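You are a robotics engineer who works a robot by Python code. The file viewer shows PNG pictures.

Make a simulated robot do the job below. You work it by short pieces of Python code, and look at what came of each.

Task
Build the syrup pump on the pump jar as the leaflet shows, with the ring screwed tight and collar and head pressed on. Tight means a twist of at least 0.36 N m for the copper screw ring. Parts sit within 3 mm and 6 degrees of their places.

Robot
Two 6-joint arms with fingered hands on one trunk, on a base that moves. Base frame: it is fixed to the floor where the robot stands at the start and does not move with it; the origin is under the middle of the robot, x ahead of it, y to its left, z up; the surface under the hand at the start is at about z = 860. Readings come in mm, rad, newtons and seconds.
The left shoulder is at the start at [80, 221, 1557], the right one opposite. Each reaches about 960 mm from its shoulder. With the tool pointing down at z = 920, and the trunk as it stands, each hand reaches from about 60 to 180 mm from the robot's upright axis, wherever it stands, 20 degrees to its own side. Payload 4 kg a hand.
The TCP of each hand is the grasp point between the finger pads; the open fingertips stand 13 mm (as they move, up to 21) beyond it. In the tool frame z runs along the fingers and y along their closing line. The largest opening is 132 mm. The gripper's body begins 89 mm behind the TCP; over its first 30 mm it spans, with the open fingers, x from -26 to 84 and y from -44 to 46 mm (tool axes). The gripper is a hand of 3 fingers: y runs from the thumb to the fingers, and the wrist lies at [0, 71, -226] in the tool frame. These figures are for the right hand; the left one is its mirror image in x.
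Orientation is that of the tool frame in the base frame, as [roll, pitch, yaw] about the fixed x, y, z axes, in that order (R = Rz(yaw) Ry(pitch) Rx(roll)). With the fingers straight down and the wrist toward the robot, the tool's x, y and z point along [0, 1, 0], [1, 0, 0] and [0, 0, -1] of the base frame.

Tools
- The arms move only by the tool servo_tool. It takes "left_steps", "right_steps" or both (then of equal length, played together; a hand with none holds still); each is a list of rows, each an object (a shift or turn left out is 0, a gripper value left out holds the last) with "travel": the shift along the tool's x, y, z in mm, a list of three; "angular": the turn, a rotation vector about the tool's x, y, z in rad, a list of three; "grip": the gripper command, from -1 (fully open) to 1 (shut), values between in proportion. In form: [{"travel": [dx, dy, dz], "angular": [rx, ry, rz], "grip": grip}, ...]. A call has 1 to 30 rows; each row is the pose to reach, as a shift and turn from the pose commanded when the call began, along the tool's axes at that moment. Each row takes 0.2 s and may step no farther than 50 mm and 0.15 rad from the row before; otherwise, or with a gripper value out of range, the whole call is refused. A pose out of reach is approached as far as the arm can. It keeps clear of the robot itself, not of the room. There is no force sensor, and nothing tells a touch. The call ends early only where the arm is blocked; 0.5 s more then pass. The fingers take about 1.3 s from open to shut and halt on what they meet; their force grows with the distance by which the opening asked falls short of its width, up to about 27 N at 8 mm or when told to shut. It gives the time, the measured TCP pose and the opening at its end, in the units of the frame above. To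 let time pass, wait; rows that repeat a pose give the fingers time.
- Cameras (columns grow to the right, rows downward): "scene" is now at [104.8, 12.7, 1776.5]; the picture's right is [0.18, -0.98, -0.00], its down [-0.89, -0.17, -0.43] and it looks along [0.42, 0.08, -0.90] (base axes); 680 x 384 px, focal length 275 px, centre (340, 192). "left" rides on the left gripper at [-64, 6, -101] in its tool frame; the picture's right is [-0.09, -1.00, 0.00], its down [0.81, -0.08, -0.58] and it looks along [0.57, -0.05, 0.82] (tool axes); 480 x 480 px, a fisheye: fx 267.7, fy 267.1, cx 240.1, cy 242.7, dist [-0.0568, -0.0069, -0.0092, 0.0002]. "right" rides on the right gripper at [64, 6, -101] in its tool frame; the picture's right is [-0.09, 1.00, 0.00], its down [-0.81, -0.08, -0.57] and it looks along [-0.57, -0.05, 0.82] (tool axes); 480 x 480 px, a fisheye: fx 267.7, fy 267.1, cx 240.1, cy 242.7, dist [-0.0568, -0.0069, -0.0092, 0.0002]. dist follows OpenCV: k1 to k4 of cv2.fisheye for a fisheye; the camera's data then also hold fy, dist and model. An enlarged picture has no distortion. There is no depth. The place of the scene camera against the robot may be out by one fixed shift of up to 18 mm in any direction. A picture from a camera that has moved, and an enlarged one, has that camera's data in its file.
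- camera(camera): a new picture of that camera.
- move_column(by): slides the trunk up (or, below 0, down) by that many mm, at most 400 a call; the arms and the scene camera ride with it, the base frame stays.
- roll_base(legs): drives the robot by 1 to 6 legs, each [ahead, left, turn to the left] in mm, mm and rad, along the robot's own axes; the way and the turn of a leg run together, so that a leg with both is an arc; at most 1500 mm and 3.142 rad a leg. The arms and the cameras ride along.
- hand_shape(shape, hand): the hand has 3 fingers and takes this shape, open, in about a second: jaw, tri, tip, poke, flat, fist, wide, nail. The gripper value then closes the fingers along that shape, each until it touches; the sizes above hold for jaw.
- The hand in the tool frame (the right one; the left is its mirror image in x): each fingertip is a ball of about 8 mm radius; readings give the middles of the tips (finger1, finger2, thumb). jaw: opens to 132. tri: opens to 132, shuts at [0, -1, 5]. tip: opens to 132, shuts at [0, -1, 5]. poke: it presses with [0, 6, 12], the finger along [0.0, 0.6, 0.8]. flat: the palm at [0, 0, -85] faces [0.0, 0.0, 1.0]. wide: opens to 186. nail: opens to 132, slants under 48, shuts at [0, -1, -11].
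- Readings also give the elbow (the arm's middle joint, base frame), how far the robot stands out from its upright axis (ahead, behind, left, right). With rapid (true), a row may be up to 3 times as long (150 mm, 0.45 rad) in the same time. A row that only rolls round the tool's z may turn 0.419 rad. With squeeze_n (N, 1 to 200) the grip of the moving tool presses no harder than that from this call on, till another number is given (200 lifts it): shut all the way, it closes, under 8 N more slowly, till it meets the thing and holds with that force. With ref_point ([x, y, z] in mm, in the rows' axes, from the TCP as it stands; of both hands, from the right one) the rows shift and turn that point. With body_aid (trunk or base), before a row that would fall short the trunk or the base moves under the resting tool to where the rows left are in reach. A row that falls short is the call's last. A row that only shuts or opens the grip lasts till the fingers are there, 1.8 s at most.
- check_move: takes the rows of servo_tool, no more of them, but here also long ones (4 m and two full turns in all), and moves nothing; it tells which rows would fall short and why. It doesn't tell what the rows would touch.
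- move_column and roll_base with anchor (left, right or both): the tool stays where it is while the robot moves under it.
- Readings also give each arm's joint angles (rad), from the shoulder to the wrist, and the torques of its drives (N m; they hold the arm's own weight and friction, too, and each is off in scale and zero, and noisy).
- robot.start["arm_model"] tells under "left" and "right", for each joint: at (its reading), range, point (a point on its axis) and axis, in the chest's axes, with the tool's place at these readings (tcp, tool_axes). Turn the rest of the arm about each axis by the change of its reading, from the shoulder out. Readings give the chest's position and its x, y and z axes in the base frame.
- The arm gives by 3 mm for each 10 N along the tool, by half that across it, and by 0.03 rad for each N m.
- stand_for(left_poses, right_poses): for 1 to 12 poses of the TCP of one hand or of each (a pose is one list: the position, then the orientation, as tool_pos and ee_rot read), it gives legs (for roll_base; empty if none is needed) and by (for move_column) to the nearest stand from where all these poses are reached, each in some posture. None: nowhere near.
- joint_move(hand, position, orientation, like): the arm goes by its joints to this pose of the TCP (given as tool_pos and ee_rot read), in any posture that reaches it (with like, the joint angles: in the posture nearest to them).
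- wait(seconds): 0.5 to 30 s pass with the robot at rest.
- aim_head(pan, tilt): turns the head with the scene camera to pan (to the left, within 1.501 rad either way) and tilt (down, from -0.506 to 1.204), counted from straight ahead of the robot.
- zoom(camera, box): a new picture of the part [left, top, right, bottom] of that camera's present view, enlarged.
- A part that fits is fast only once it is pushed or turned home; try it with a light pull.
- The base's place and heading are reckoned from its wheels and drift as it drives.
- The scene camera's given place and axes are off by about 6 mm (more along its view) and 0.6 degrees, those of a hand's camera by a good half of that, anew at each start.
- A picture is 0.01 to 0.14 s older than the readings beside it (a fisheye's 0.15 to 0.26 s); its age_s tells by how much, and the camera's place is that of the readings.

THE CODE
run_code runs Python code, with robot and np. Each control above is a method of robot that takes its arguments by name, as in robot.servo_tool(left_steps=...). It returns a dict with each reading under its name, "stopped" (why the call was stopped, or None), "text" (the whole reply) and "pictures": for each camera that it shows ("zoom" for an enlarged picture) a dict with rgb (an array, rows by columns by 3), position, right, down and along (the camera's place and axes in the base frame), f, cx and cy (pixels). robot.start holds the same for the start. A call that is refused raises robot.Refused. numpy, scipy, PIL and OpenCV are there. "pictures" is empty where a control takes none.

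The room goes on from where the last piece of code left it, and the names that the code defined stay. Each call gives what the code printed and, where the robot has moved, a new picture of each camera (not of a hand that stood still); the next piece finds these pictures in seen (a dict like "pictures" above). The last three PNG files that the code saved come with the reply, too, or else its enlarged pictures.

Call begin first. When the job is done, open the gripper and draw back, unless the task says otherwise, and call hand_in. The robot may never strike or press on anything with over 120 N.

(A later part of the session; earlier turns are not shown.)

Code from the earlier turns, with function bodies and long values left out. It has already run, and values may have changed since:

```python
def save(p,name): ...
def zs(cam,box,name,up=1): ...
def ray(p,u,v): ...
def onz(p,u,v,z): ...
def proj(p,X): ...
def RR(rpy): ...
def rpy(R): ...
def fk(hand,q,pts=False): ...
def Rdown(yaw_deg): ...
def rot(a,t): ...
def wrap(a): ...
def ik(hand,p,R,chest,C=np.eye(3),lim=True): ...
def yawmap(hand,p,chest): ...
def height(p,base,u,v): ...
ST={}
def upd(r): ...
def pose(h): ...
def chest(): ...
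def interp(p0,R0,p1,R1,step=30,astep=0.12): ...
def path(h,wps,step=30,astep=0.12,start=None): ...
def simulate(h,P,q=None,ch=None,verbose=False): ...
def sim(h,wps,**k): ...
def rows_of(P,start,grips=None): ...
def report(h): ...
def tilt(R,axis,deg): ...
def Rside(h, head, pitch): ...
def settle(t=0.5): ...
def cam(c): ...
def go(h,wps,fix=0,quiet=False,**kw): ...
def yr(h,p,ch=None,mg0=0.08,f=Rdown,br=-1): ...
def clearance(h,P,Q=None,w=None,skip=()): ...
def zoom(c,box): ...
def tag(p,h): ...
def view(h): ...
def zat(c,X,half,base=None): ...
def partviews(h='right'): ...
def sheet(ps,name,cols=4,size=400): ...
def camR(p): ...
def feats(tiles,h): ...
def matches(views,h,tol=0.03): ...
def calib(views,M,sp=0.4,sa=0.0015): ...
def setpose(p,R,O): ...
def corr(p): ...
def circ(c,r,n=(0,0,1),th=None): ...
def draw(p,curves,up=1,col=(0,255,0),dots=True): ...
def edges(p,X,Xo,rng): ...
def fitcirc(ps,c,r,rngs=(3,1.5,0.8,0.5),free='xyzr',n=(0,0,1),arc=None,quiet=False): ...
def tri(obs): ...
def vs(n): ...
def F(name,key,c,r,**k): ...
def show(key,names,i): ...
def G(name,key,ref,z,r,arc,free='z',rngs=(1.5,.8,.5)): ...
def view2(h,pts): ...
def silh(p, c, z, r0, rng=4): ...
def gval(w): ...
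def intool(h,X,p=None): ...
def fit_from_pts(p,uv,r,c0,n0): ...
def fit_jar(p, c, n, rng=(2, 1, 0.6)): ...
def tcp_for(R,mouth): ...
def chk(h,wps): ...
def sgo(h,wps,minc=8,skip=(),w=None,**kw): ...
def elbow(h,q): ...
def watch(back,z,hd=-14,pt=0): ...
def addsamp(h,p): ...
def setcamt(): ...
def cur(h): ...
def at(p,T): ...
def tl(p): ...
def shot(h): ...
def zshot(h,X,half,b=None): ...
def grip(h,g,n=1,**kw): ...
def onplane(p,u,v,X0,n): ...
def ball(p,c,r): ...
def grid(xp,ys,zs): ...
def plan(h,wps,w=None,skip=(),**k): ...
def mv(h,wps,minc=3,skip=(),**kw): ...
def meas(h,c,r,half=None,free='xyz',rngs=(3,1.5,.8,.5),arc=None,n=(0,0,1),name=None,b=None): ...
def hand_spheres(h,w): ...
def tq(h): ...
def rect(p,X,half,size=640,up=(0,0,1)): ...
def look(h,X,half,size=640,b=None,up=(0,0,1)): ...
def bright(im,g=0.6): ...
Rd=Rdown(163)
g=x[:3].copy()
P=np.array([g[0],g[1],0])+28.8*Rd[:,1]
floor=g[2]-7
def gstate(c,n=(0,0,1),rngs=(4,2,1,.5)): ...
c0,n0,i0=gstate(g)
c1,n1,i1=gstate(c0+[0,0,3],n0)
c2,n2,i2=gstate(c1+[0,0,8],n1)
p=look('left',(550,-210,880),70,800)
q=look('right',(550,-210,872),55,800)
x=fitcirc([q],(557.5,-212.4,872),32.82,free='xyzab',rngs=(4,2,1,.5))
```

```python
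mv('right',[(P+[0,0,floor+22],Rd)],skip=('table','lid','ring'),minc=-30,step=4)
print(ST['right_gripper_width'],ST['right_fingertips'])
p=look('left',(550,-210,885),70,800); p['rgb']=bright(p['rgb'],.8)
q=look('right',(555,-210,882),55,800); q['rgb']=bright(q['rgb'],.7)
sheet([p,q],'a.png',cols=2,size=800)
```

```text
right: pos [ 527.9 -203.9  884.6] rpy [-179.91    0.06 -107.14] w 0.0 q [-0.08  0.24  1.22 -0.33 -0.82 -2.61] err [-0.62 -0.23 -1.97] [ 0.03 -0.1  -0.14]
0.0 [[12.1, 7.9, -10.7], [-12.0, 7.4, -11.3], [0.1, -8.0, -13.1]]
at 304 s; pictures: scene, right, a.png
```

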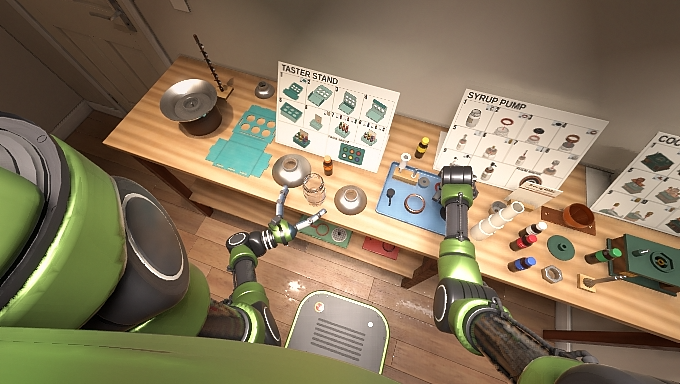

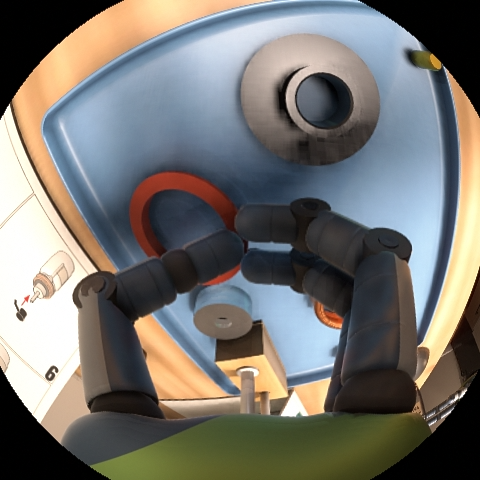

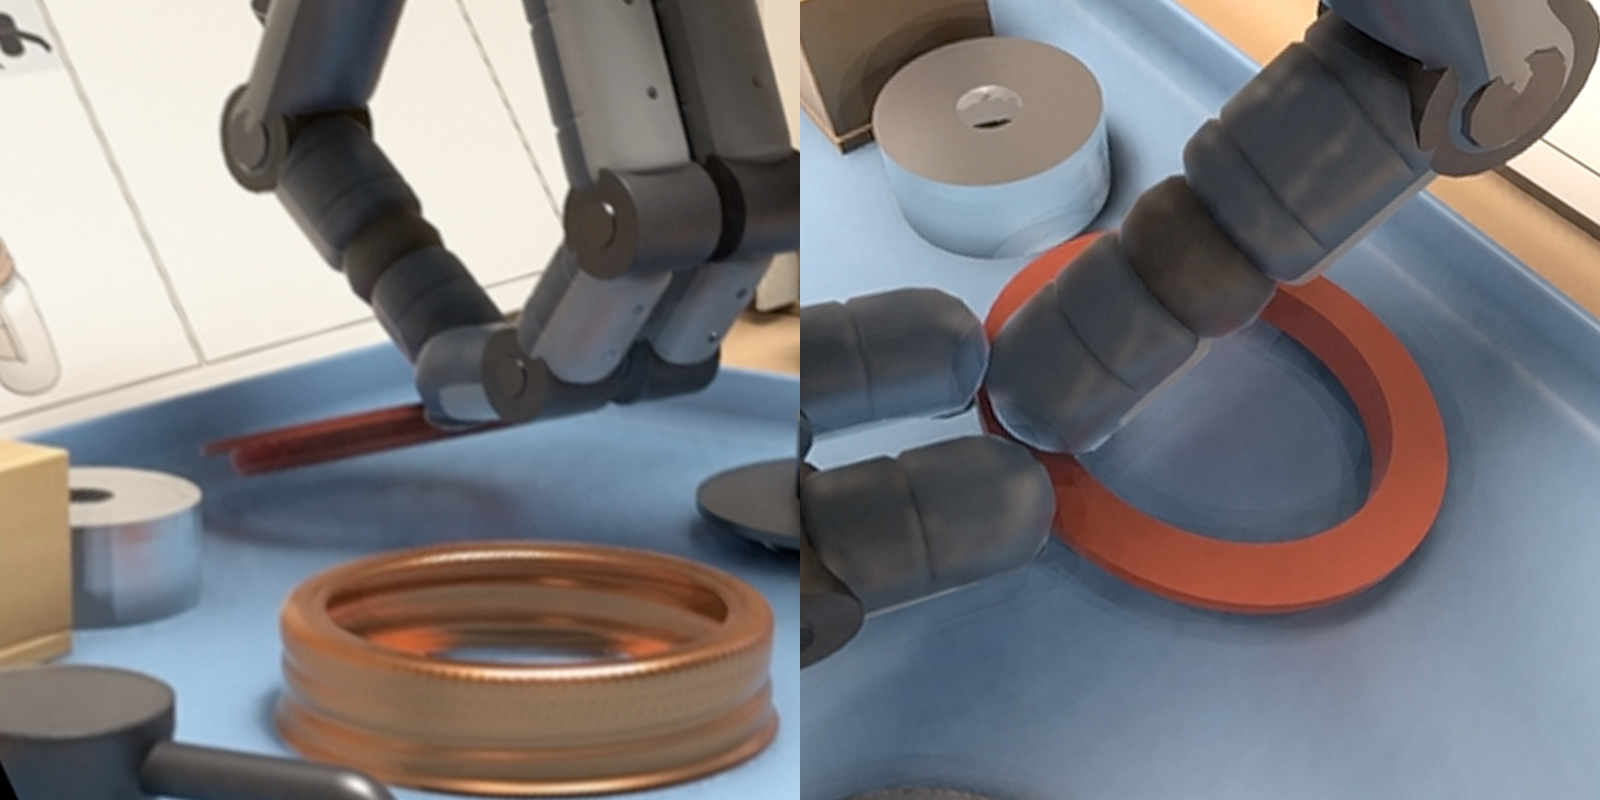

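```python
mv('right',[(P+[0,0,floor+1.5],Rd)],skip=('table','lid','ring'),minc=-30,step=4)
c0,n0,i0=gstate((557.5,-212.4,872))
grip('right',1,n=3,squeeze_n=14); settle()
c1,n1,i1=gstate(c0,n0)
mv('right',[(P+[0,0,floor+12],Rd)],skip=('table','lid','ring'),minc=-30,step=4)
c2,n2,i2=gstate(c1+[0,0,9],n1,rngs=(6,3,1.5,.5))
p=look('left',(550,-210,885),70,640); p['rgb']=bright(p['rgb'],.8)
sheet([i0,i1,i2,p],'a.png',cols=2,size=640)
```

```text
right: pos [ 528.7 -204.   866.3] rpy [-179.91    0.06 -107.14] w 0.0 q [-0.08  0.25  1.14 -0.36 -0.76 -2.58] err [ 0.18 -0.33  0.23] [ 0.03 -0.1  -0.14]
circle [ 557.72 -211.94  871.64   32.82] tilt [ 0.44 -0.45] med 0.02 67
in tool [ -0.63 -30.34  -5.56] [ 0.01 -0.01 -1.  ] w 0.0 [[12.1, 7.9, -10.7], [-12.0, 7.4, -11.3], [-0.2, -6.5, -14.2]]
circle [ 557.71 -211.93  871.68   32.82] tilt [ 0.42 -0.42] med 0.03 73
in tool [ -0.63 -30.32  -5.6 ] [ 0.   -0.01 -1.  ] w 0.0 [[12.1, 7.9, -10.7], [-12.0, 7.4, -11.3], [-0.2, -6.5, -14.2]]
right: pos [ 528.3 -204.8  876.2] rpy [-179.91    0.06 -107.14] w 0.0 q [-0.08  0.24  1.18 -0.34 -0.79 -2.6 ] err [-0.22 -1.13 -0.37] [ 0.03 -0.1  -0.14]
circle [ 558.1  -211.8   876.7    32.82] tilt [10.43 -3.64] med 0.02 59
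in tool [ -0.87 -30.66  -0.13] [ 0.01 -0.19 -0.98] w 0.0 [[12.1, 7.9, -10.7], [-12.0, 7.4, -11.3], [0.5, -7.0, -12.9]]
at 310 s; pictures: scene, right, a.png
```

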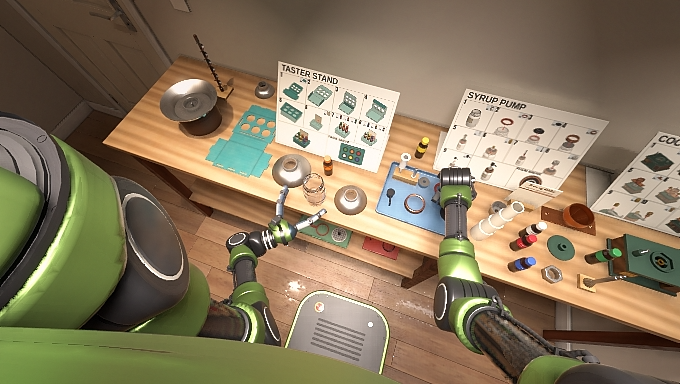

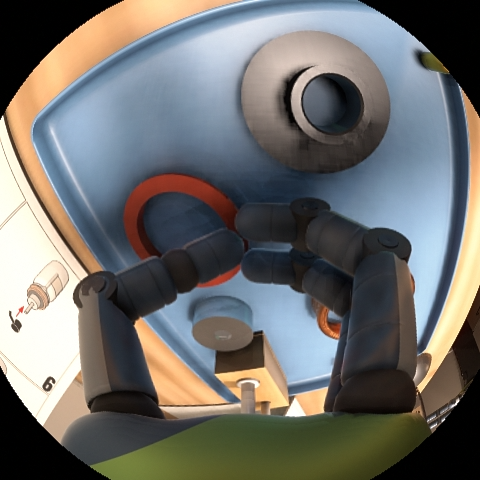

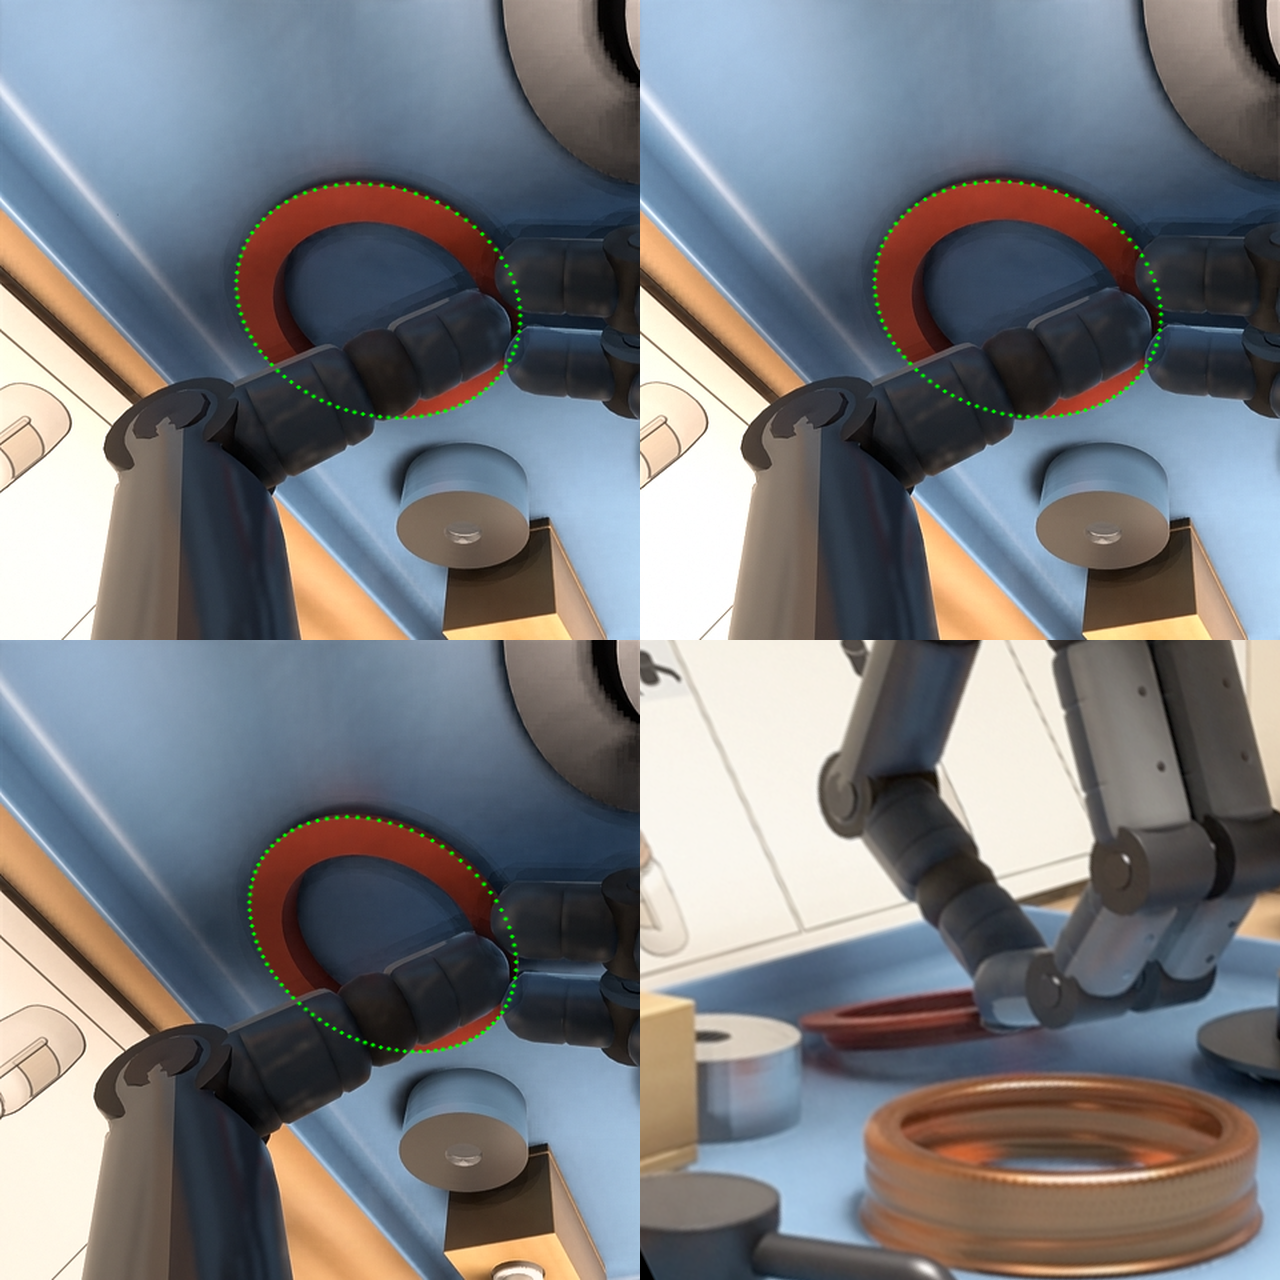

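```python
mv('right',[(P+[0,0,floor+20],Rd)],skip=('table','lid','ring'),minc=-30,step=4)
xl,pl=meas('right',(475.3,-250.3,884.6),16.12)
lidc=xl[:3].copy()
gc=lidc[:2]+53.5*np.array([np.cos(np.radians(36)),np.sin(np.radians(36))])
P2=np.r_[gc,0]+30.3*Rd[:,1]; print(P2)
mv('right',[(P2+[0,0,floor+20],Rd)],skip=('table','lid','ring','lidboss'),minc=-30,step=3)
c2,n2,i2=gstate(np.r_[gc,floor+15],(0.33,-0.1,0.94),rngs=(6,3,1.5,.5))
p=look('left',(510,-220,885),70,720); p['rgb']=bright(p['rgb'],.8)
sheet([i2,p],'a.png',cols=2,size=720)
```

```text
right: pos [ 527.5 -204.7  884.3] rpy [-179.91    0.06 -107.14] w 0.0 q [-0.08  0.24  1.22 -0.34 -0.82 -2.61] err [-1.02 -1.03 -0.27] [ 0.03 -0.1  -0.14]
circle [ 475.91 -249.55  886.19   16.12] tilt [0. 0.] med 0.02 97
[ 490.21 -209.25    0.  ]
right: pos [ 490.5 -210.6  883.8] rpy [-179.91    0.06 -107.14] w 0.0 q [-0.07  0.12  1.36 -0.32 -0.85 -2.63] err [ 0.29 -1.35 -0.77] [ 0.03 -0.1  -0.14]
circle [ 519.09 -217.02  879.73   32.82] tilt [21.37 -7.79] med 0.04 67
in tool [ -1.01 -29.89   4.84] [ 0.02 -0.37 -0.93] w 0.0 [[11.6, 6.1, -11.1], [-12.4, 7.1, -10.9], [0.5, -7.0, -12.9]]
at 314 s; pictures: scene, right, a.png
```

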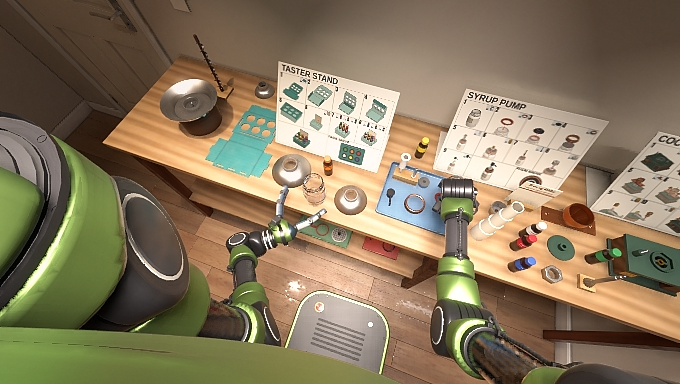

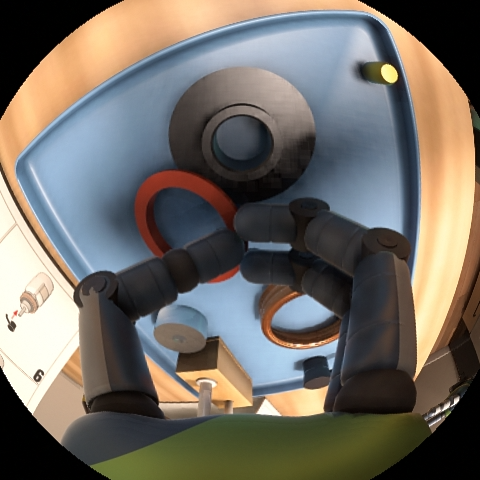

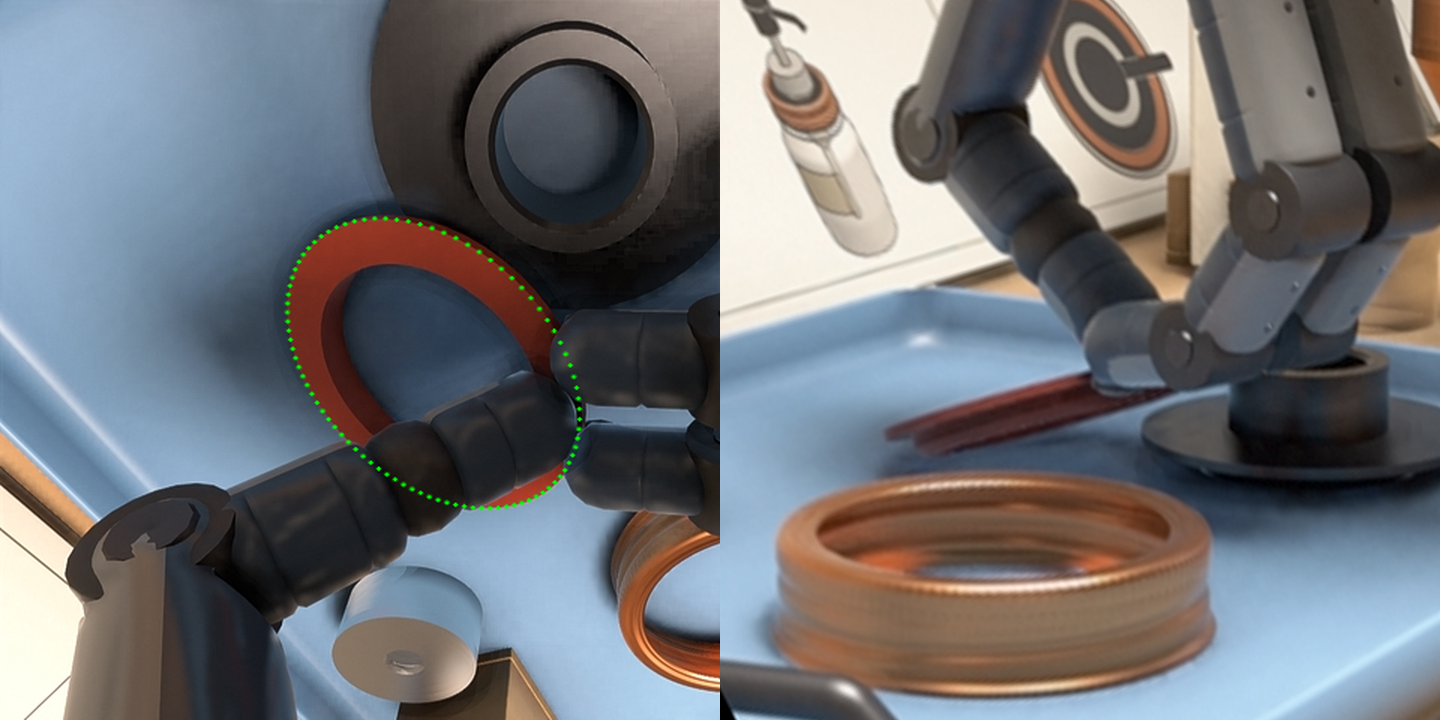

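```python
mv('right',[(P2+[0,0,floor+10],Rd)],skip=('table','lid','ring','lidboss'),minc=-30,step=3)
c2,n2,i2=gstate(np.r_[gc,floor+11],(0.17,-0.05,0.98),rngs=(6,3,1.5,.5))
grip('right',gval(7)); grip('right',gval(14),squeeze_n=200); settle()
mv('right',[(P2+[0,0,floor+35],Rd)],skip=('table','lid','ring','lidboss'),minc=-30,step=4)
upd(robot.hand_shape(shape='jaw',hand='right')) if False else None
mv('right',[((515,-215,925),Rdown(140))],step=10)
upd(robot.hand_shape(shape='jaw',hand='right')); grip('right',gval(76))
c3,n3,i3=gstate(np.r_[gc,floor+11],(0.11,0.08,0.99),rngs=(6,3,1.5,.5)); print(c3,n3)
p=look('left',(510,-220,885),70,720); p['rgb']=bright(p['rgb'],.8)
sheet([i2,i3,p],'a.png',cols=3,size=640)
```

```text
right: pos [ 490.5 -209.7  873.1] rpy [-179.91   -0.06 -107.14] w 0.0 q [-0.07  0.13  1.32 -0.33 -0.82 -2.62] err [ 0.29 -0.45 -1.47] [-0.08 -0.07 -0.14]
circle [ 521.38 -216.96  874.15   32.82] tilt [ 9.38 -5.22] med 0.06 51
in tool [ -1.74 -32.06   0.42] [ 0.04 -0.18 -0.98] w 0.0 [[11.2, 6.1, -10.3], [-11.7, 7.2, -11.0], [0.5, -7.0, -12.9]]
right: pos [ 489.5 -210.1  899.1] rpy [-179.91    0.06 -107.14] w 12.5 q [-0.07  0.12  1.42 -0.31 -0.89 -2.65] err [-0.71 -0.85 -0.47] [ 0.03 -0.1  -0.14]
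right: pos [ 515.9 -215.3  923.3] rpy [ 179.91    0.06 -130.18] w 12.5 q [-0.11  0.22  1.36 -0.54 -1.11 -2.2 ] err [ 0.9 -0.3 -1.7] [ 0.1   0.03 -0.18]
circle [ 518.62 -217.2   875.7    32.82] tilt [6.83 5.22] med 0.02 102
in tool [-0.64 -4.19 49.3 ] [-0.14 -0.03 -0.99] w 76.8 [[12.8, 46.1, 5.6], [-11.4, 45.4, 6.3], [0.0, -46.9, 3.5]]
[ 518.62 -217.2   875.7 ] [0.12 0.09 0.99]
at 325 s; pictures: scene, right, a.png
```

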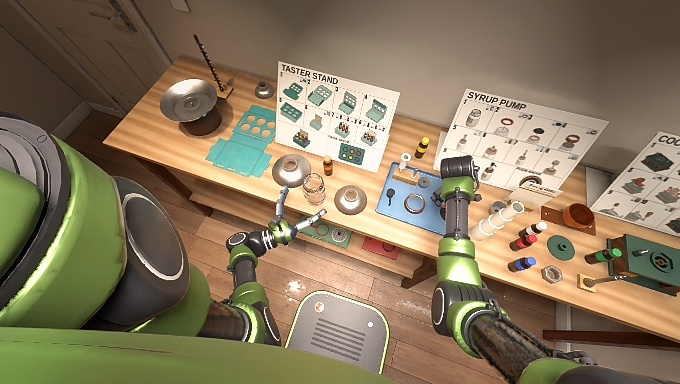

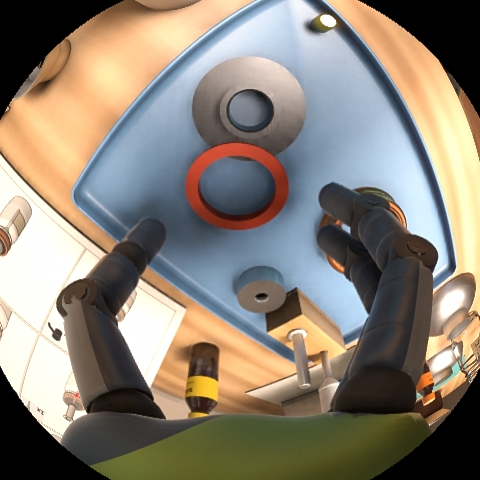

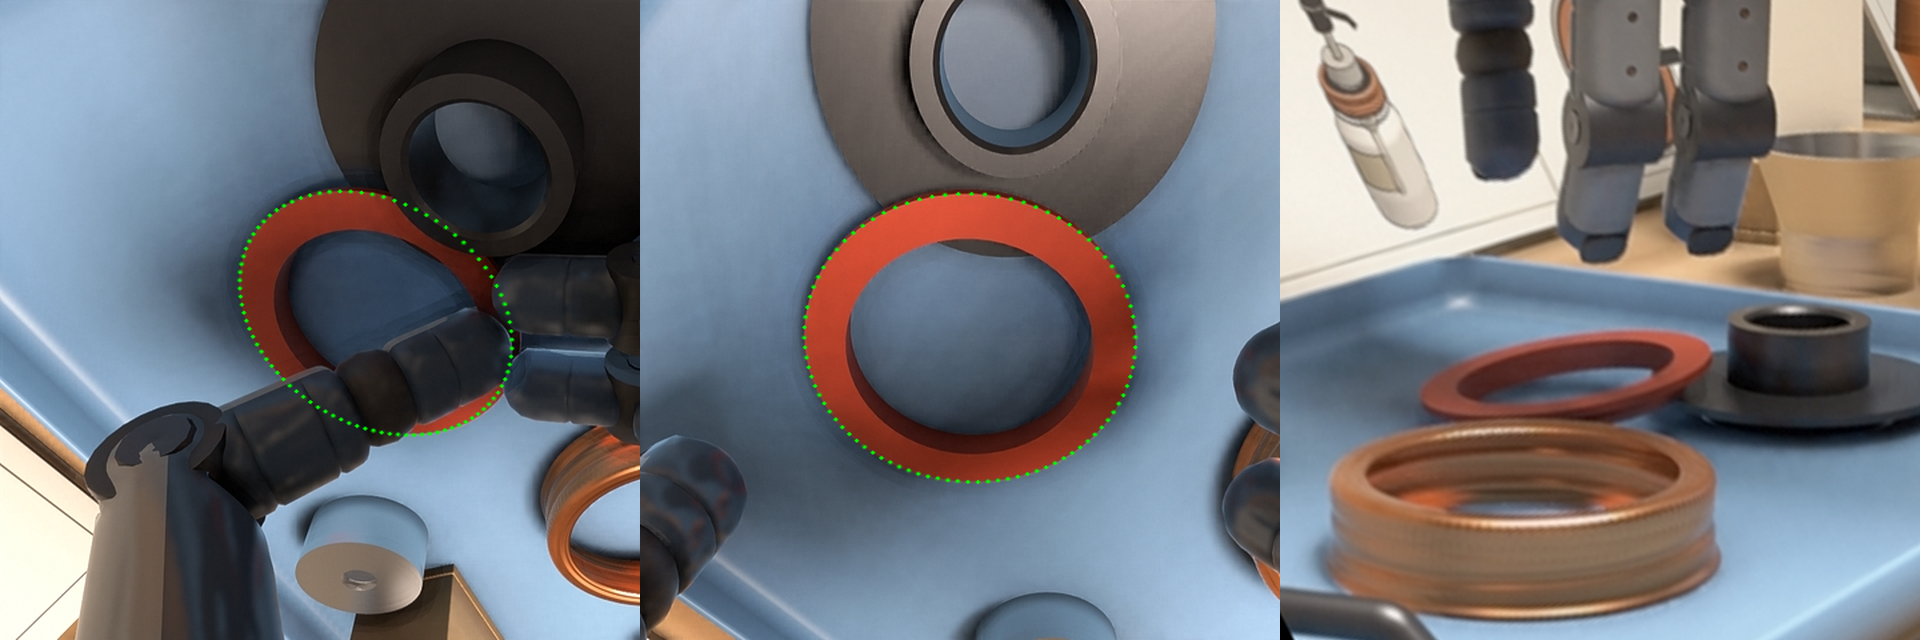

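```python
Rd=Rdown(127.4); Rt=rot(Rd[:,1],np.radians(4))@Rd
if (-Rt[:,2])@n3<(-Rd[:,2])@n3: Rt=rot(Rd[:,1],np.radians(-4))@Rd
print(-Rt[:,2],n3)
P=c3-Rt@np.array([0,0.4,3.6])
mv('right',[(P+[0,0,25],Rt),(P+[0,0,8],Rt)],step=8,minc=0)
c3,n3,i3=gstate(c3,n3); P=c3-Rt@np.array([0,0.4,3.6])
mv('right',[(P,Rt)],skip=('table',),step=3,minc=-2); print(tq('right'))
c3,n3,i3=gstate(c3,n3)
grip('right',gval(68),squeeze_n=5); grip('right',1); settle()
c4,n4,i4=gstate(c3,n3)
mv('right',[(P+[0,0,10],Rt)],skip=('table',),step=3,minc=-2)
c5,n5,i5=gstate(c4+[0,0,10],n4)
sheet([i3,i4,i5],'a.png',cols=3,size=640)
```

```text
[0.06 0.04 1.  ] [0.12 0.09 0.99]
right: pos [ 519.2 -218.8  887. ] rpy [-179.85   -3.84 -142.84] w 76.9 q [-0.14  0.33  1.09 -0.69 -1.18 -1.92] err [ 0.14 -1.43 -0.29] [-0.02 -0.22 -0.23]
circle [ 518.56 -216.73  875.32   32.82] tilt [6.86 5.04] med 0.02 110
in tool [-0.82  0.81 11.94] [-0.08 -0.   -1.  ] w 76.9 [[11.9, 46.4, 3.7], [-11.4, 45.4, 6.3], [0.0, -46.9, 3.5]]
right: pos [ 520.3 -217.6  878.8] rpy [ 179.74   -3.84 -142.67] w 76.5 q [-0.14  0.34  1.05 -0.69 -1.16 -1.9 ] err [ 1.3  -0.7  -0.11] [ 0.31  0.03 -0.08]
[ 0.53 12.44  4.51  0.16 -0.01  0.33]
circle [ 517.8  -217.59  874.67   32.82] tilt [6.84 5.25] med 0.03 111
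in tool [1.07 0.17 4.33] [-0.08  0.   -1.  ] w 76.5 [[11.9, 46.4, 3.7], [-12.0, 46.5, 5.2], [0.0, -46.9, 3.5]]
circle [ 518.53 -219.16  874.57   32.82] tilt [6.86 5.15] med 0.03 105
in tool [ 1.44 -1.52  4.46] [-0.08 -0.   -1.  ] w 59.2 [[12.3, 36.7, 5.3], [-11.3, 36.7, 4.7], [-0.1, -38.8, 4.2]]
right: pos [ 519.6 -218.2  887.7] rpy [-179.91   -3.84 -142.78] w 58.8 q [-0.14  0.33  1.09 -0.69 -1.18 -1.92] err [ 0.6  -1.3  -1.21] [ 0.03 -0.18 -0.17]
circle [ 518.44 -218.77  884.89   32.82] tilt [6.28 5.27] med 0.03 92
in tool [ 1.3  -1.15  4.13] [-0.07  0.01 -1.  ] w 58.8 [[12.3, 36.7, 5.3], [-11.3, 36.7, 4.7], [-0.1, -38.8, 4.2]]
at 333 s; pictures: scene, right, a.png
```

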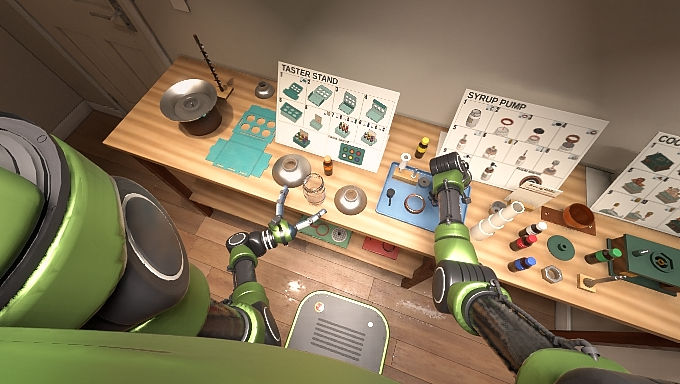

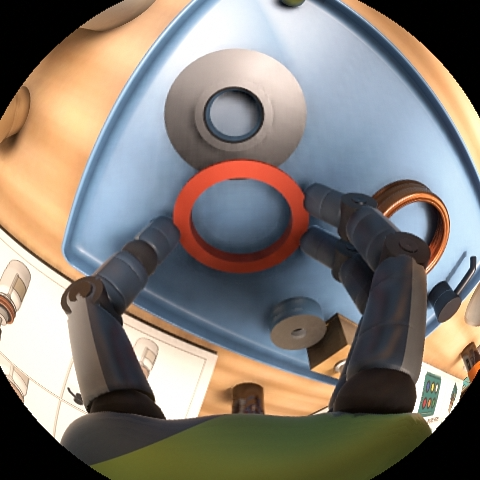

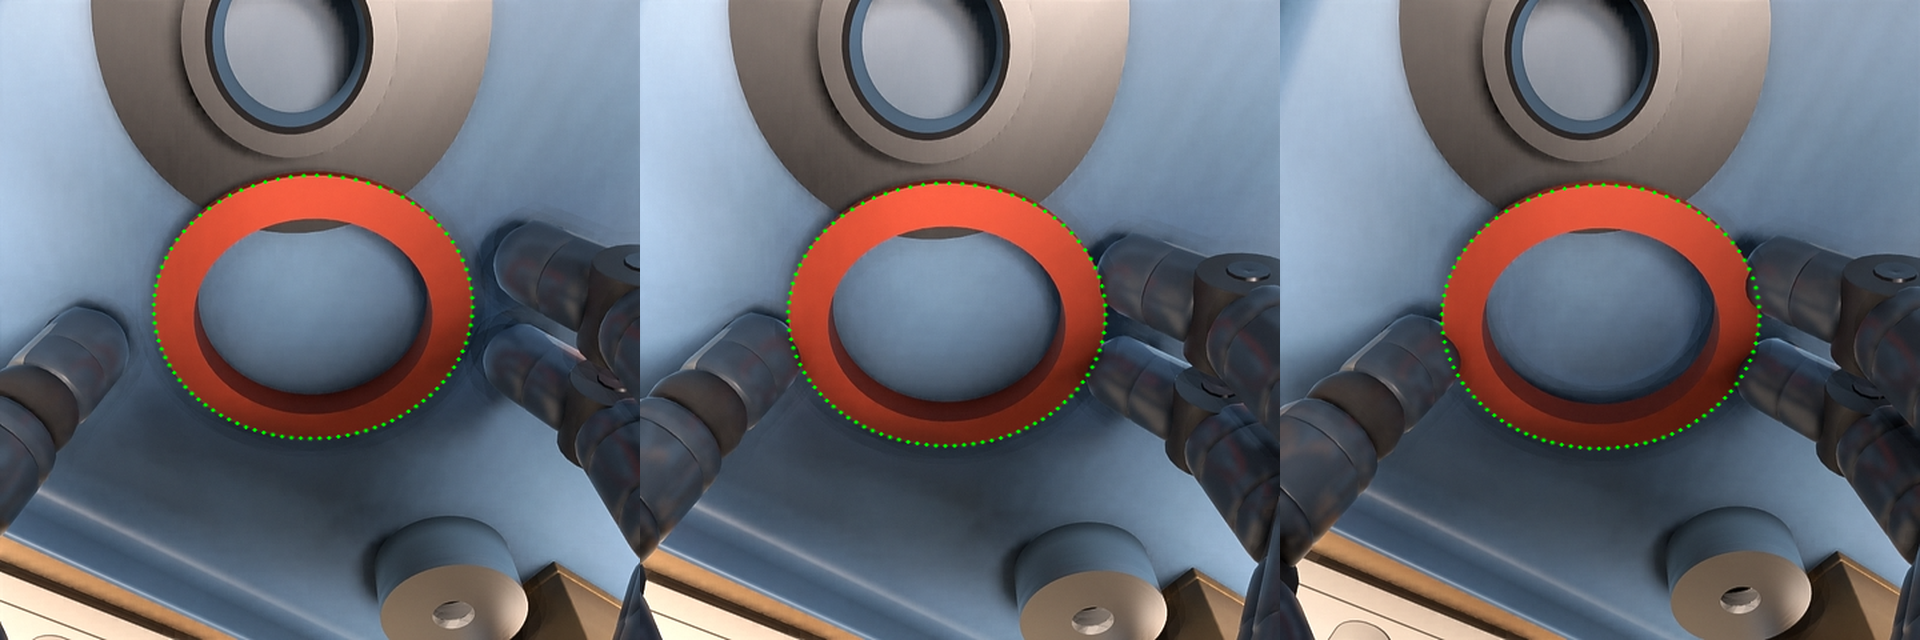

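```python
mv('right',[(P+[0,0,25],Rt)],step=5,minc=-2); settle(3)
c5,n5,i5=gstate(c5+[0,0,15],n5)
T=cur('right'); gt=intool('right',c5,T); nt=n5@T[1]
assert abs(gt[2]-4.1)<1
def Rlevel(yaw,nt):
    # hand orientation with heading yaw that brings the held part's axis nt (tool frame) upright
    R=Rdown(yaw); n=R@nt; n/=np.linalg.norm(n); ax=np.cross(n,[0,0,1]); s=np.linalg.norm(ax)
    return R if s<1e-6 else rot(ax,np.arcsin(s))@R
def tp(X,R,ct): return (np.array(X,float)-R@ct,R)
R1=Rlevel(140,nt); R2=Rlevel(180,nt)
mv('right',[tp((480,-190,950),R1,gt),tp((420,-60,960),Rlevel(160,nt),gt),tp((400,100,1010),R2,gt),tp((397,219,1020),R2,gt)],step=15,astep=0.06,minc=10)
c6,n6,i6=gstate((397,219,1020)); 
pj=zshot('right',(397,219,985),55)
pl=look('left',(397,219,990),60,720)
sheet([i6,draw(pj,[circ((397,219,978),32)]),draw(pl,[circ((397,219,978),32),circ(c6,32.8,n6)])],'a.png',cols=3,size=660)
```

```text
right: pos [ 519.8 -218.1  903.3] rpy [-179.91   -3.84 -142.78] w 58.8 q [-0.14  0.32  1.15 -0.67 -1.22 -1.95] err [ 0.8  -1.2  -0.61] [ 0.03 -0.18 -0.17]
circle [ 518.44 -218.76  899.8    32.82] tilt [6.27 5.28] med 0.03 96
in tool [ 1.28 -1.14  4.21] [-0.07  0.01 -1.  ] w 58.8 [[12.3, 36.7, 5.3], [-11.3, 36.7, 4.7], [-0.1, -38.8, 4.2]]
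right: pos [ 397.8  219.5 1024. ] rpy [179.51   3.9  -90.24] w 58.7 q [-0.92  0.43  1.34 -0.52 -1.3  -2.18] err [ 1.91 -0.48 -0.3 ] [-0.24  0.11 -0.22]
circle [ 396.98  218.75 1019.48   32.82] tilt [-0.28 -0.23] med 0.06 77
in tool [ 1.57 -1.12  4.71] [-0.07  0.01 -1.  ] w 58.7 [[12.3, 36.7, 5.3], [-11.9, 36.5, 5.3], [-0.1, -38.8, 4.2]]
at 347 s; pictures: scene, right, a.png
```

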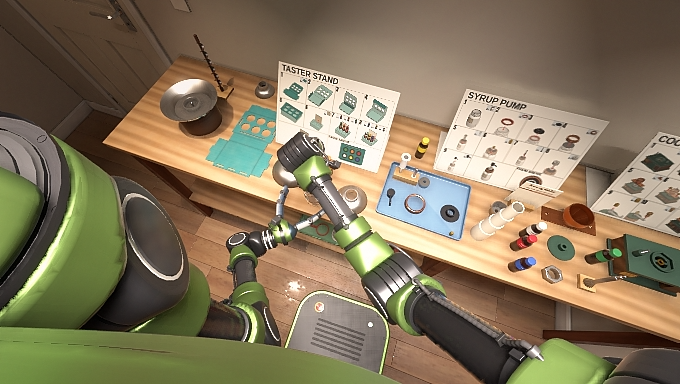

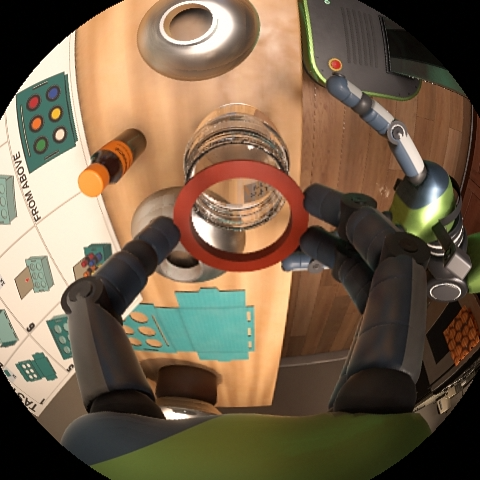

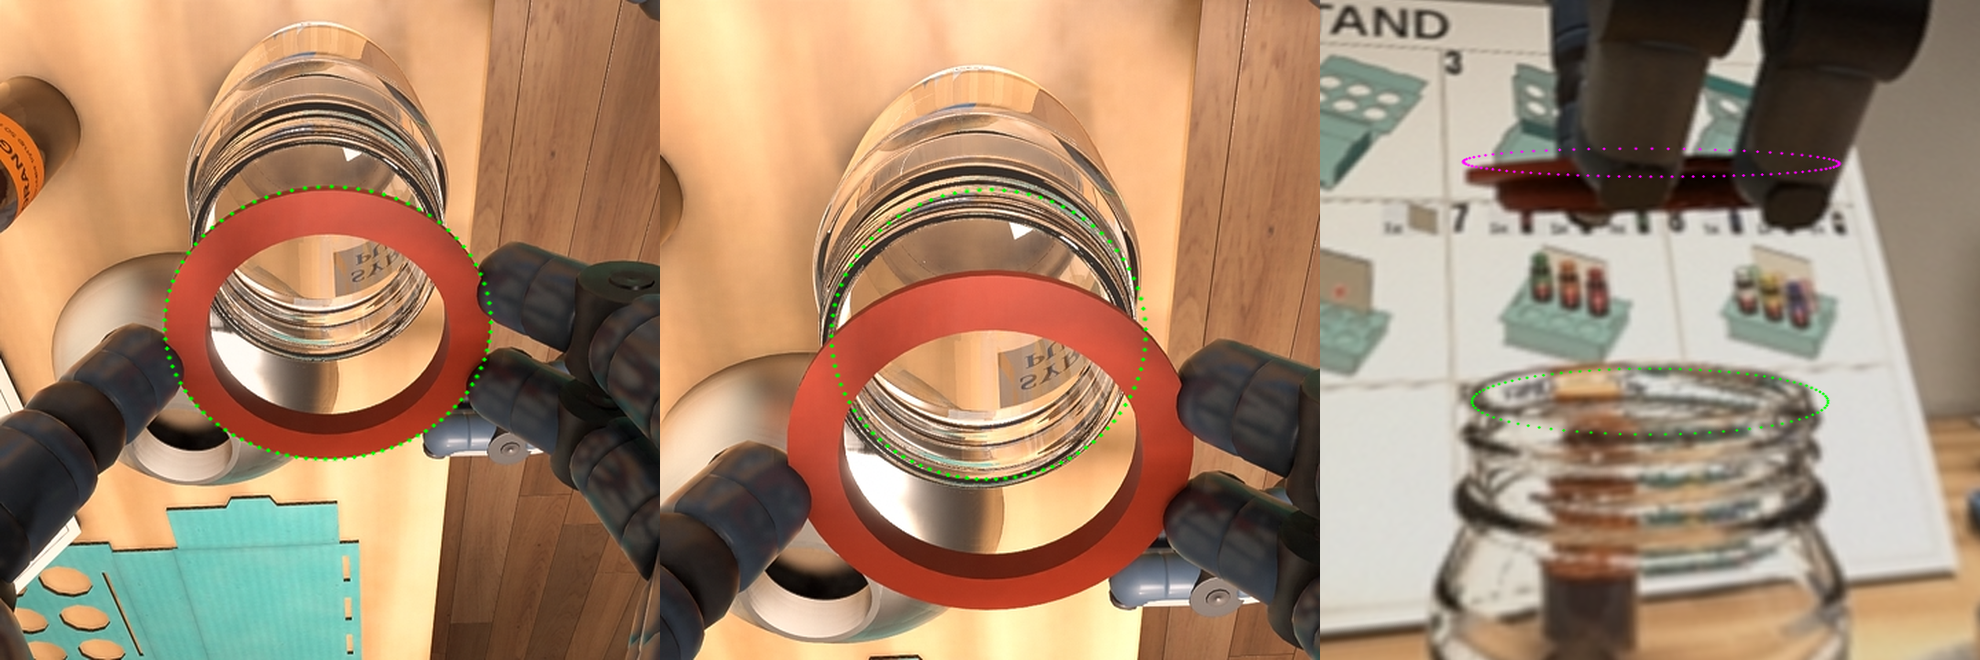

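```python
def shifted(p,d): q=dict(p); q['position']=p['position']+np.array(d,float); return q
pl=look('left',(397,219,998),50,900)
pr=look('right',(397,219,980),42,900)
xj=fitcirc([pr],(398.5,220.5,980),31.7,free='xy',rngs=(1.5,.8,.5),arc=(100,260))
sheet([draw(pr,[circ(xj[:3],31.7),circ(xj[:3],28.8)]),draw(pl,[circ(xj[:3]-[0,0,1.5],31.7),circ(c6-[0,0,1.5],32.8,n6),circ(c6-[0,0,8.5],27,n6)])],'a.png',cols=2,size=900)
```

```text
circle [399.35 219.8  980.    31.7 ] tilt [0. 0.] med 0.1 41
at 347 s; pictures: a.png
```

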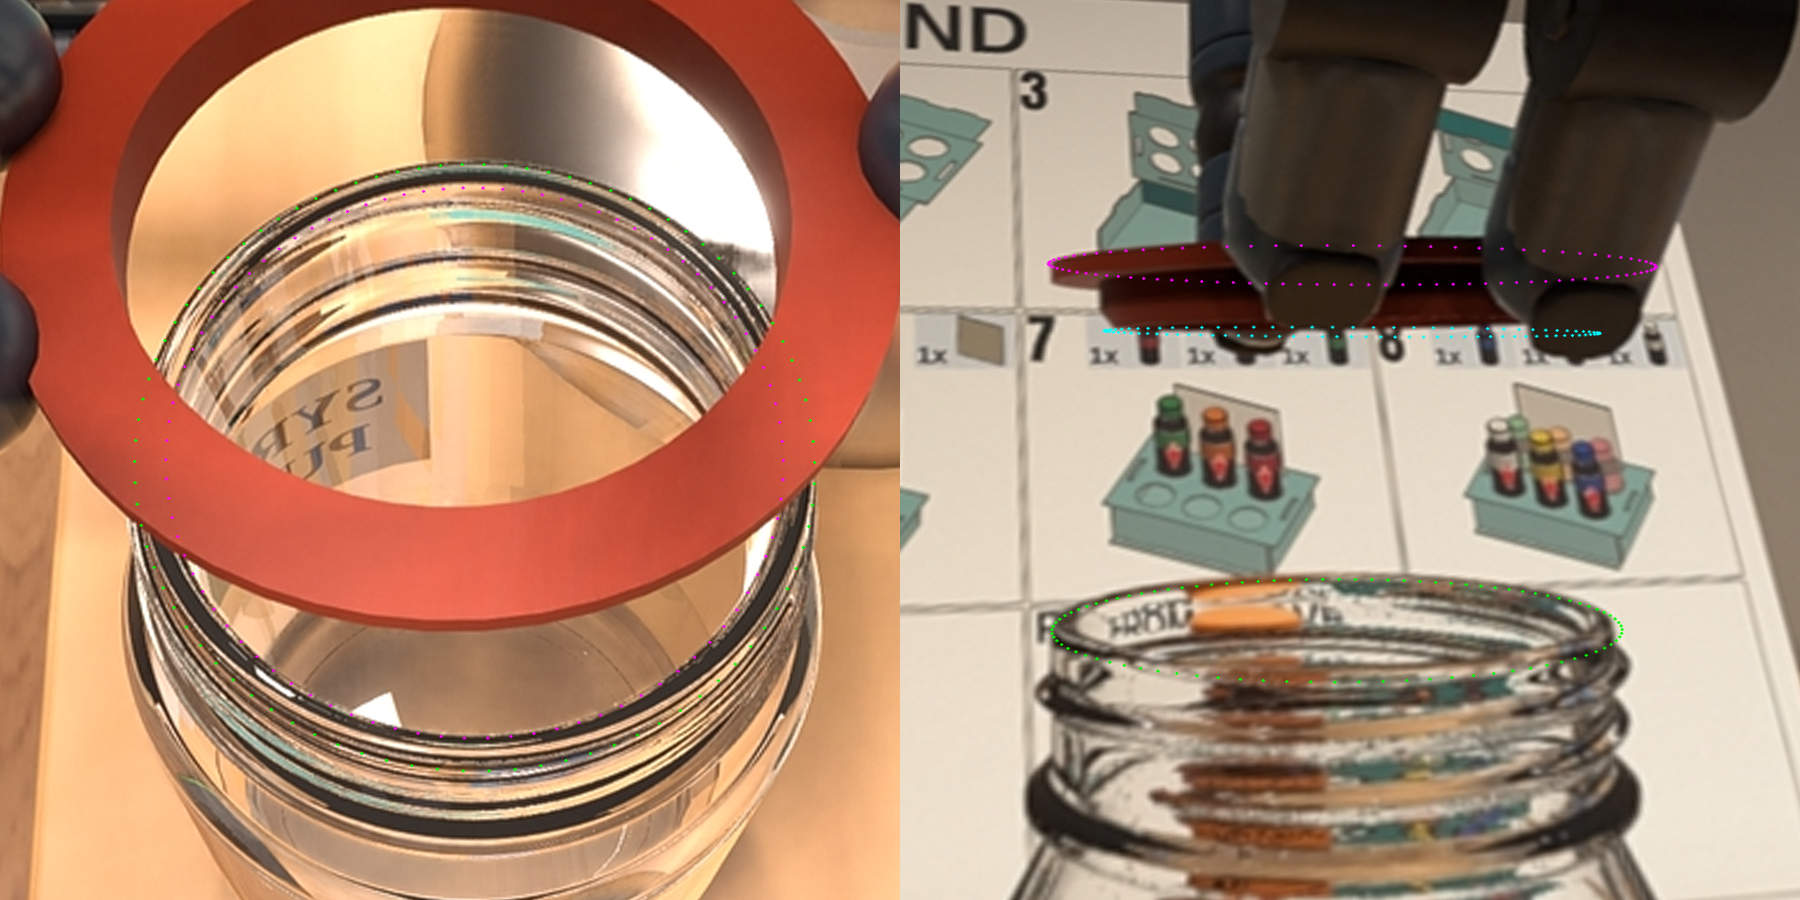

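```python
JM=np.array([399.3,220.0,980.5])
T=cur('right'); gt=intool('right',c6,T); nt=n6@T[1]; R2=Rlevel(180,nt)
mv('right',[tp(JM+[0,0,20],R2,gt),tp(JM+[0,0,10],R2,gt)],step=6,skip=('jar',))
c7,n7,i7=gstate(JM+[0,0,10])
pl=look('left',JM+[0,0,3],45,900); pr=look('right',JM+[0,0,3],42,900)
sheet([draw(pr,[circ(JM-[0,0,.5],31.7),circ(JM,28.8)]),draw(pl,[circ(JM-[0,0,2],31.7),circ(c7-[0,0,1.5],32.8,n7)])],'a.png',cols=2,size=900)
```

```text
right: pos [398.  220.1 994.2] rpy [179.45   3.95 -90.41] w 58.7 q [-0.91  0.43  1.25 -0.53 -1.23 -2.13] err [-0.23 -1.14 -1.12] [ 0.06 -0.11 -0.4 ]
circle [399.12 219.5  990.7   32.82] tilt [-0.3  -0.53] med 0.05 84
in tool [ 2.05 -0.94  4.48] [-0.06  0.02 -1.  ] w 58.7 [[12.3, 36.7, 5.3], [-11.9, 36.5, 5.3], [-0.1, -38.8, 4.2]]
at 349 s; pictures: scene, right, a.png
```

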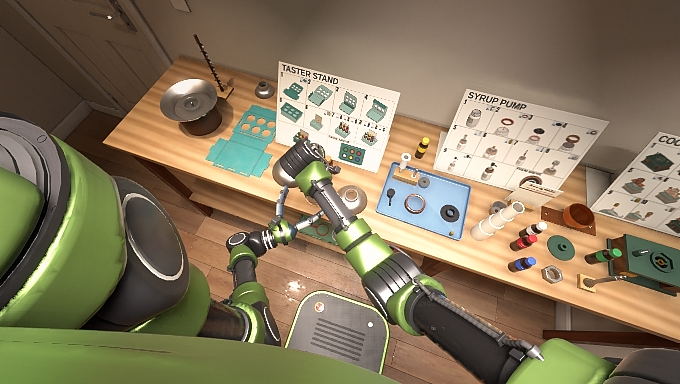

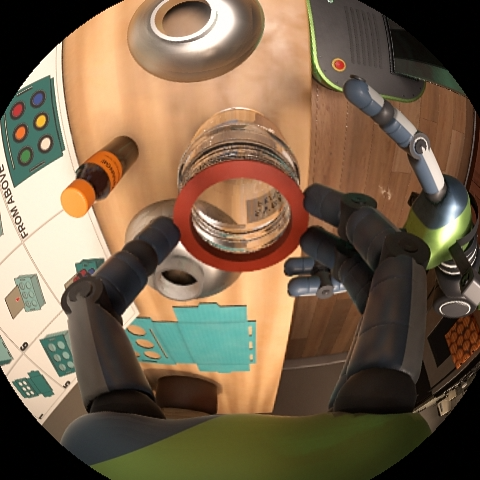

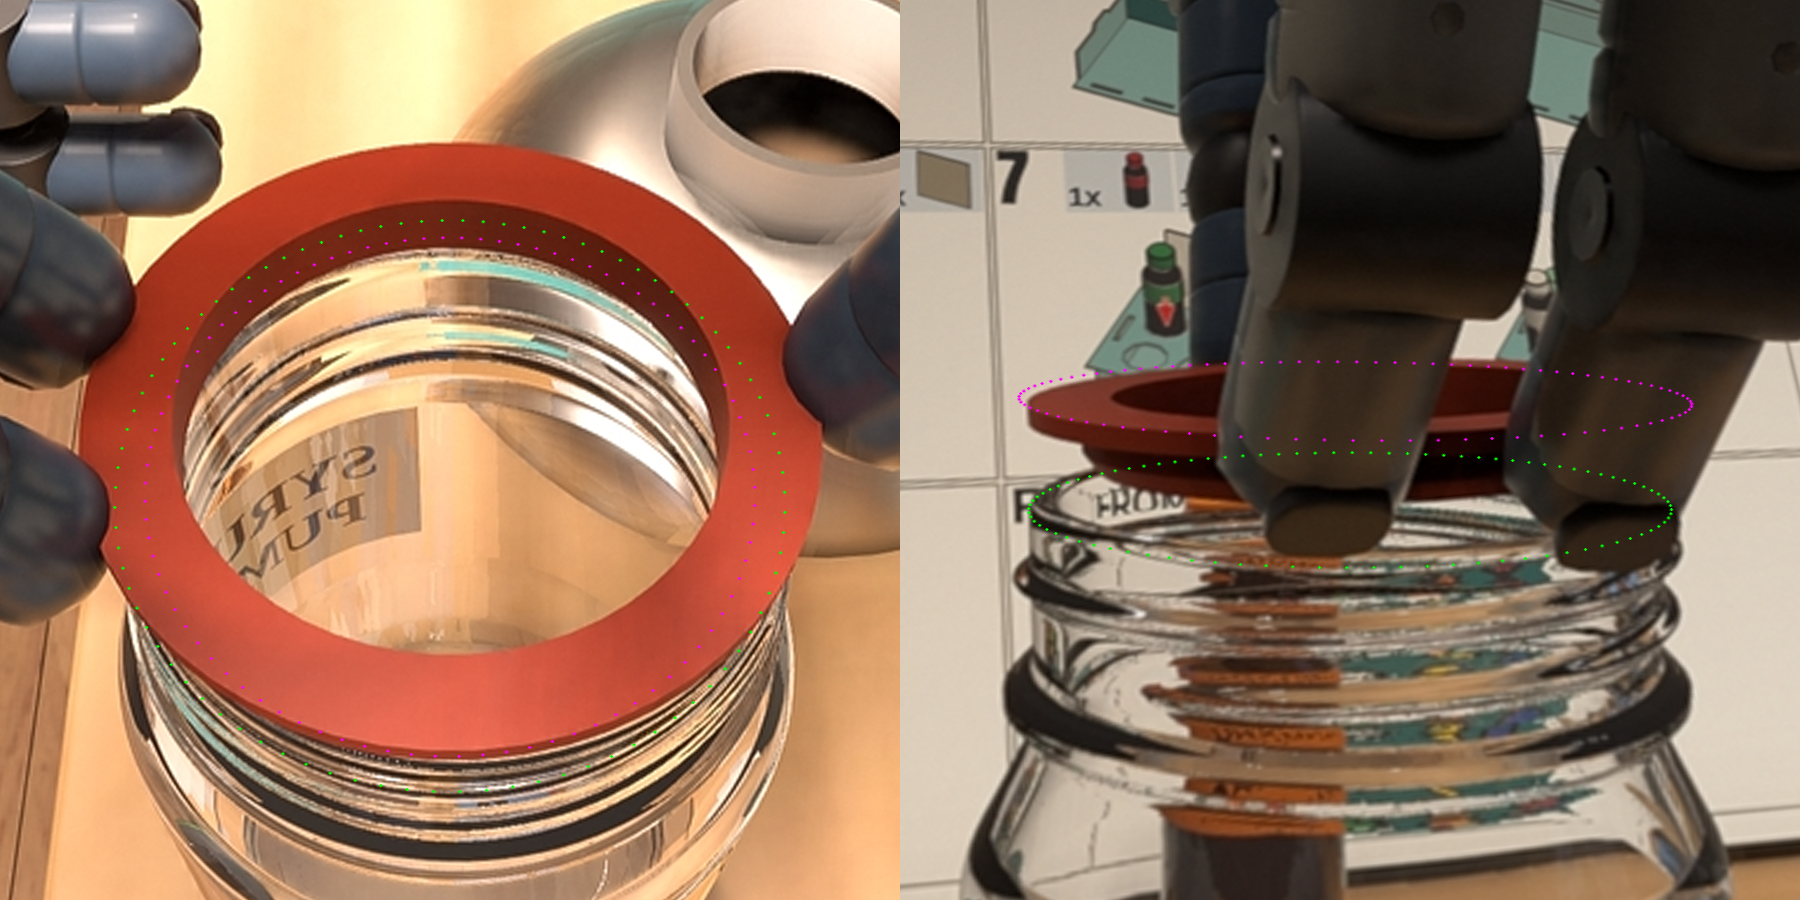

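```python
T=cur('right'); gt=intool('right',c7,T)
JT=JM+[0.7,0.9,0]
mv('right',[tp(JT+[0,0,9],R2,gt)],step=3,skip=('jar',)); print(tq('right'))
mv('right',[tp(JT+[0,0,5],R2,gt)],step=2,skip=('jar',)); print(tq('right'))
c8,n8,i8=gstate(JT+[0,0,5])
pl0=look('left',JM+[0,0,3],45,800)
mv('right',[tp(JT+[0,0,2.5],R2,gt)],step=2,skip=('jar',)); print(tq('right'))
c9,n9,i9=gstate(JT+[0,0,2.5])
pl=look('left',JM+[0,0,3],45,800)
sheet([pl0,pl],'a.png',cols=2,size=800)
```

```text
right: pos [398.8 222.2 993.9] rpy [179.56   3.95 -90.41] w 58.3 q [-0.92  0.44  1.24 -0.53 -1.22 -2.13] err [-0.31 -0.44 -0.22] [ 0.06 -0.22 -0.41]
[ 0.47 15.83  6.94 -0.03  0.04  0.31]
right: pos [399.4 222.  991. ] rpy [179.51   4.07 -90.3 ] w 58.3 q [-0.91  0.44  1.23 -0.53 -1.21 -2.13] err [ 0.29 -0.64  0.88] [ 0.17 -0.16 -0.29]
[ 0.46 16.1   6.73 -0.05  0.04  0.22]
circle [400.   220.66 985.3   32.82] tilt [-0.98  3.26] med 0.06 76
in tool [ 2.3  -0.94  4.66] [-0.12  0.03 -0.99] w 58.3 [[12.3, 36.7, 5.3], [-11.6, 37.0, 6.3], [-0.1, -38.8, 4.2]]
right: pos [400.2 222.3 987.4] rpy [179.39   4.07 -90.3 ] w 57.9 q [-0.91  0.44  1.22 -0.53 -1.21 -2.12] err [ 1.09 -0.34 -0.22] [ 0.17 -0.05 -0.28]
[ 1.03 15.57  6.5  -0.21  0.06  0.3 ]
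circle [399.61 220.17 982.96  32.82] tilt [-1.33 -0.37] med 0.05 82
in tool [ 2.78 -0.55  4.47] [-0.06  0.03 -1.  ] w 57.9 [[12.3, 36.7, 5.3], [-12.2, 36.0, 7.3], [-0.1, -38.8, 4.2]]
at 353 s; pictures: scene, right, a.png
```

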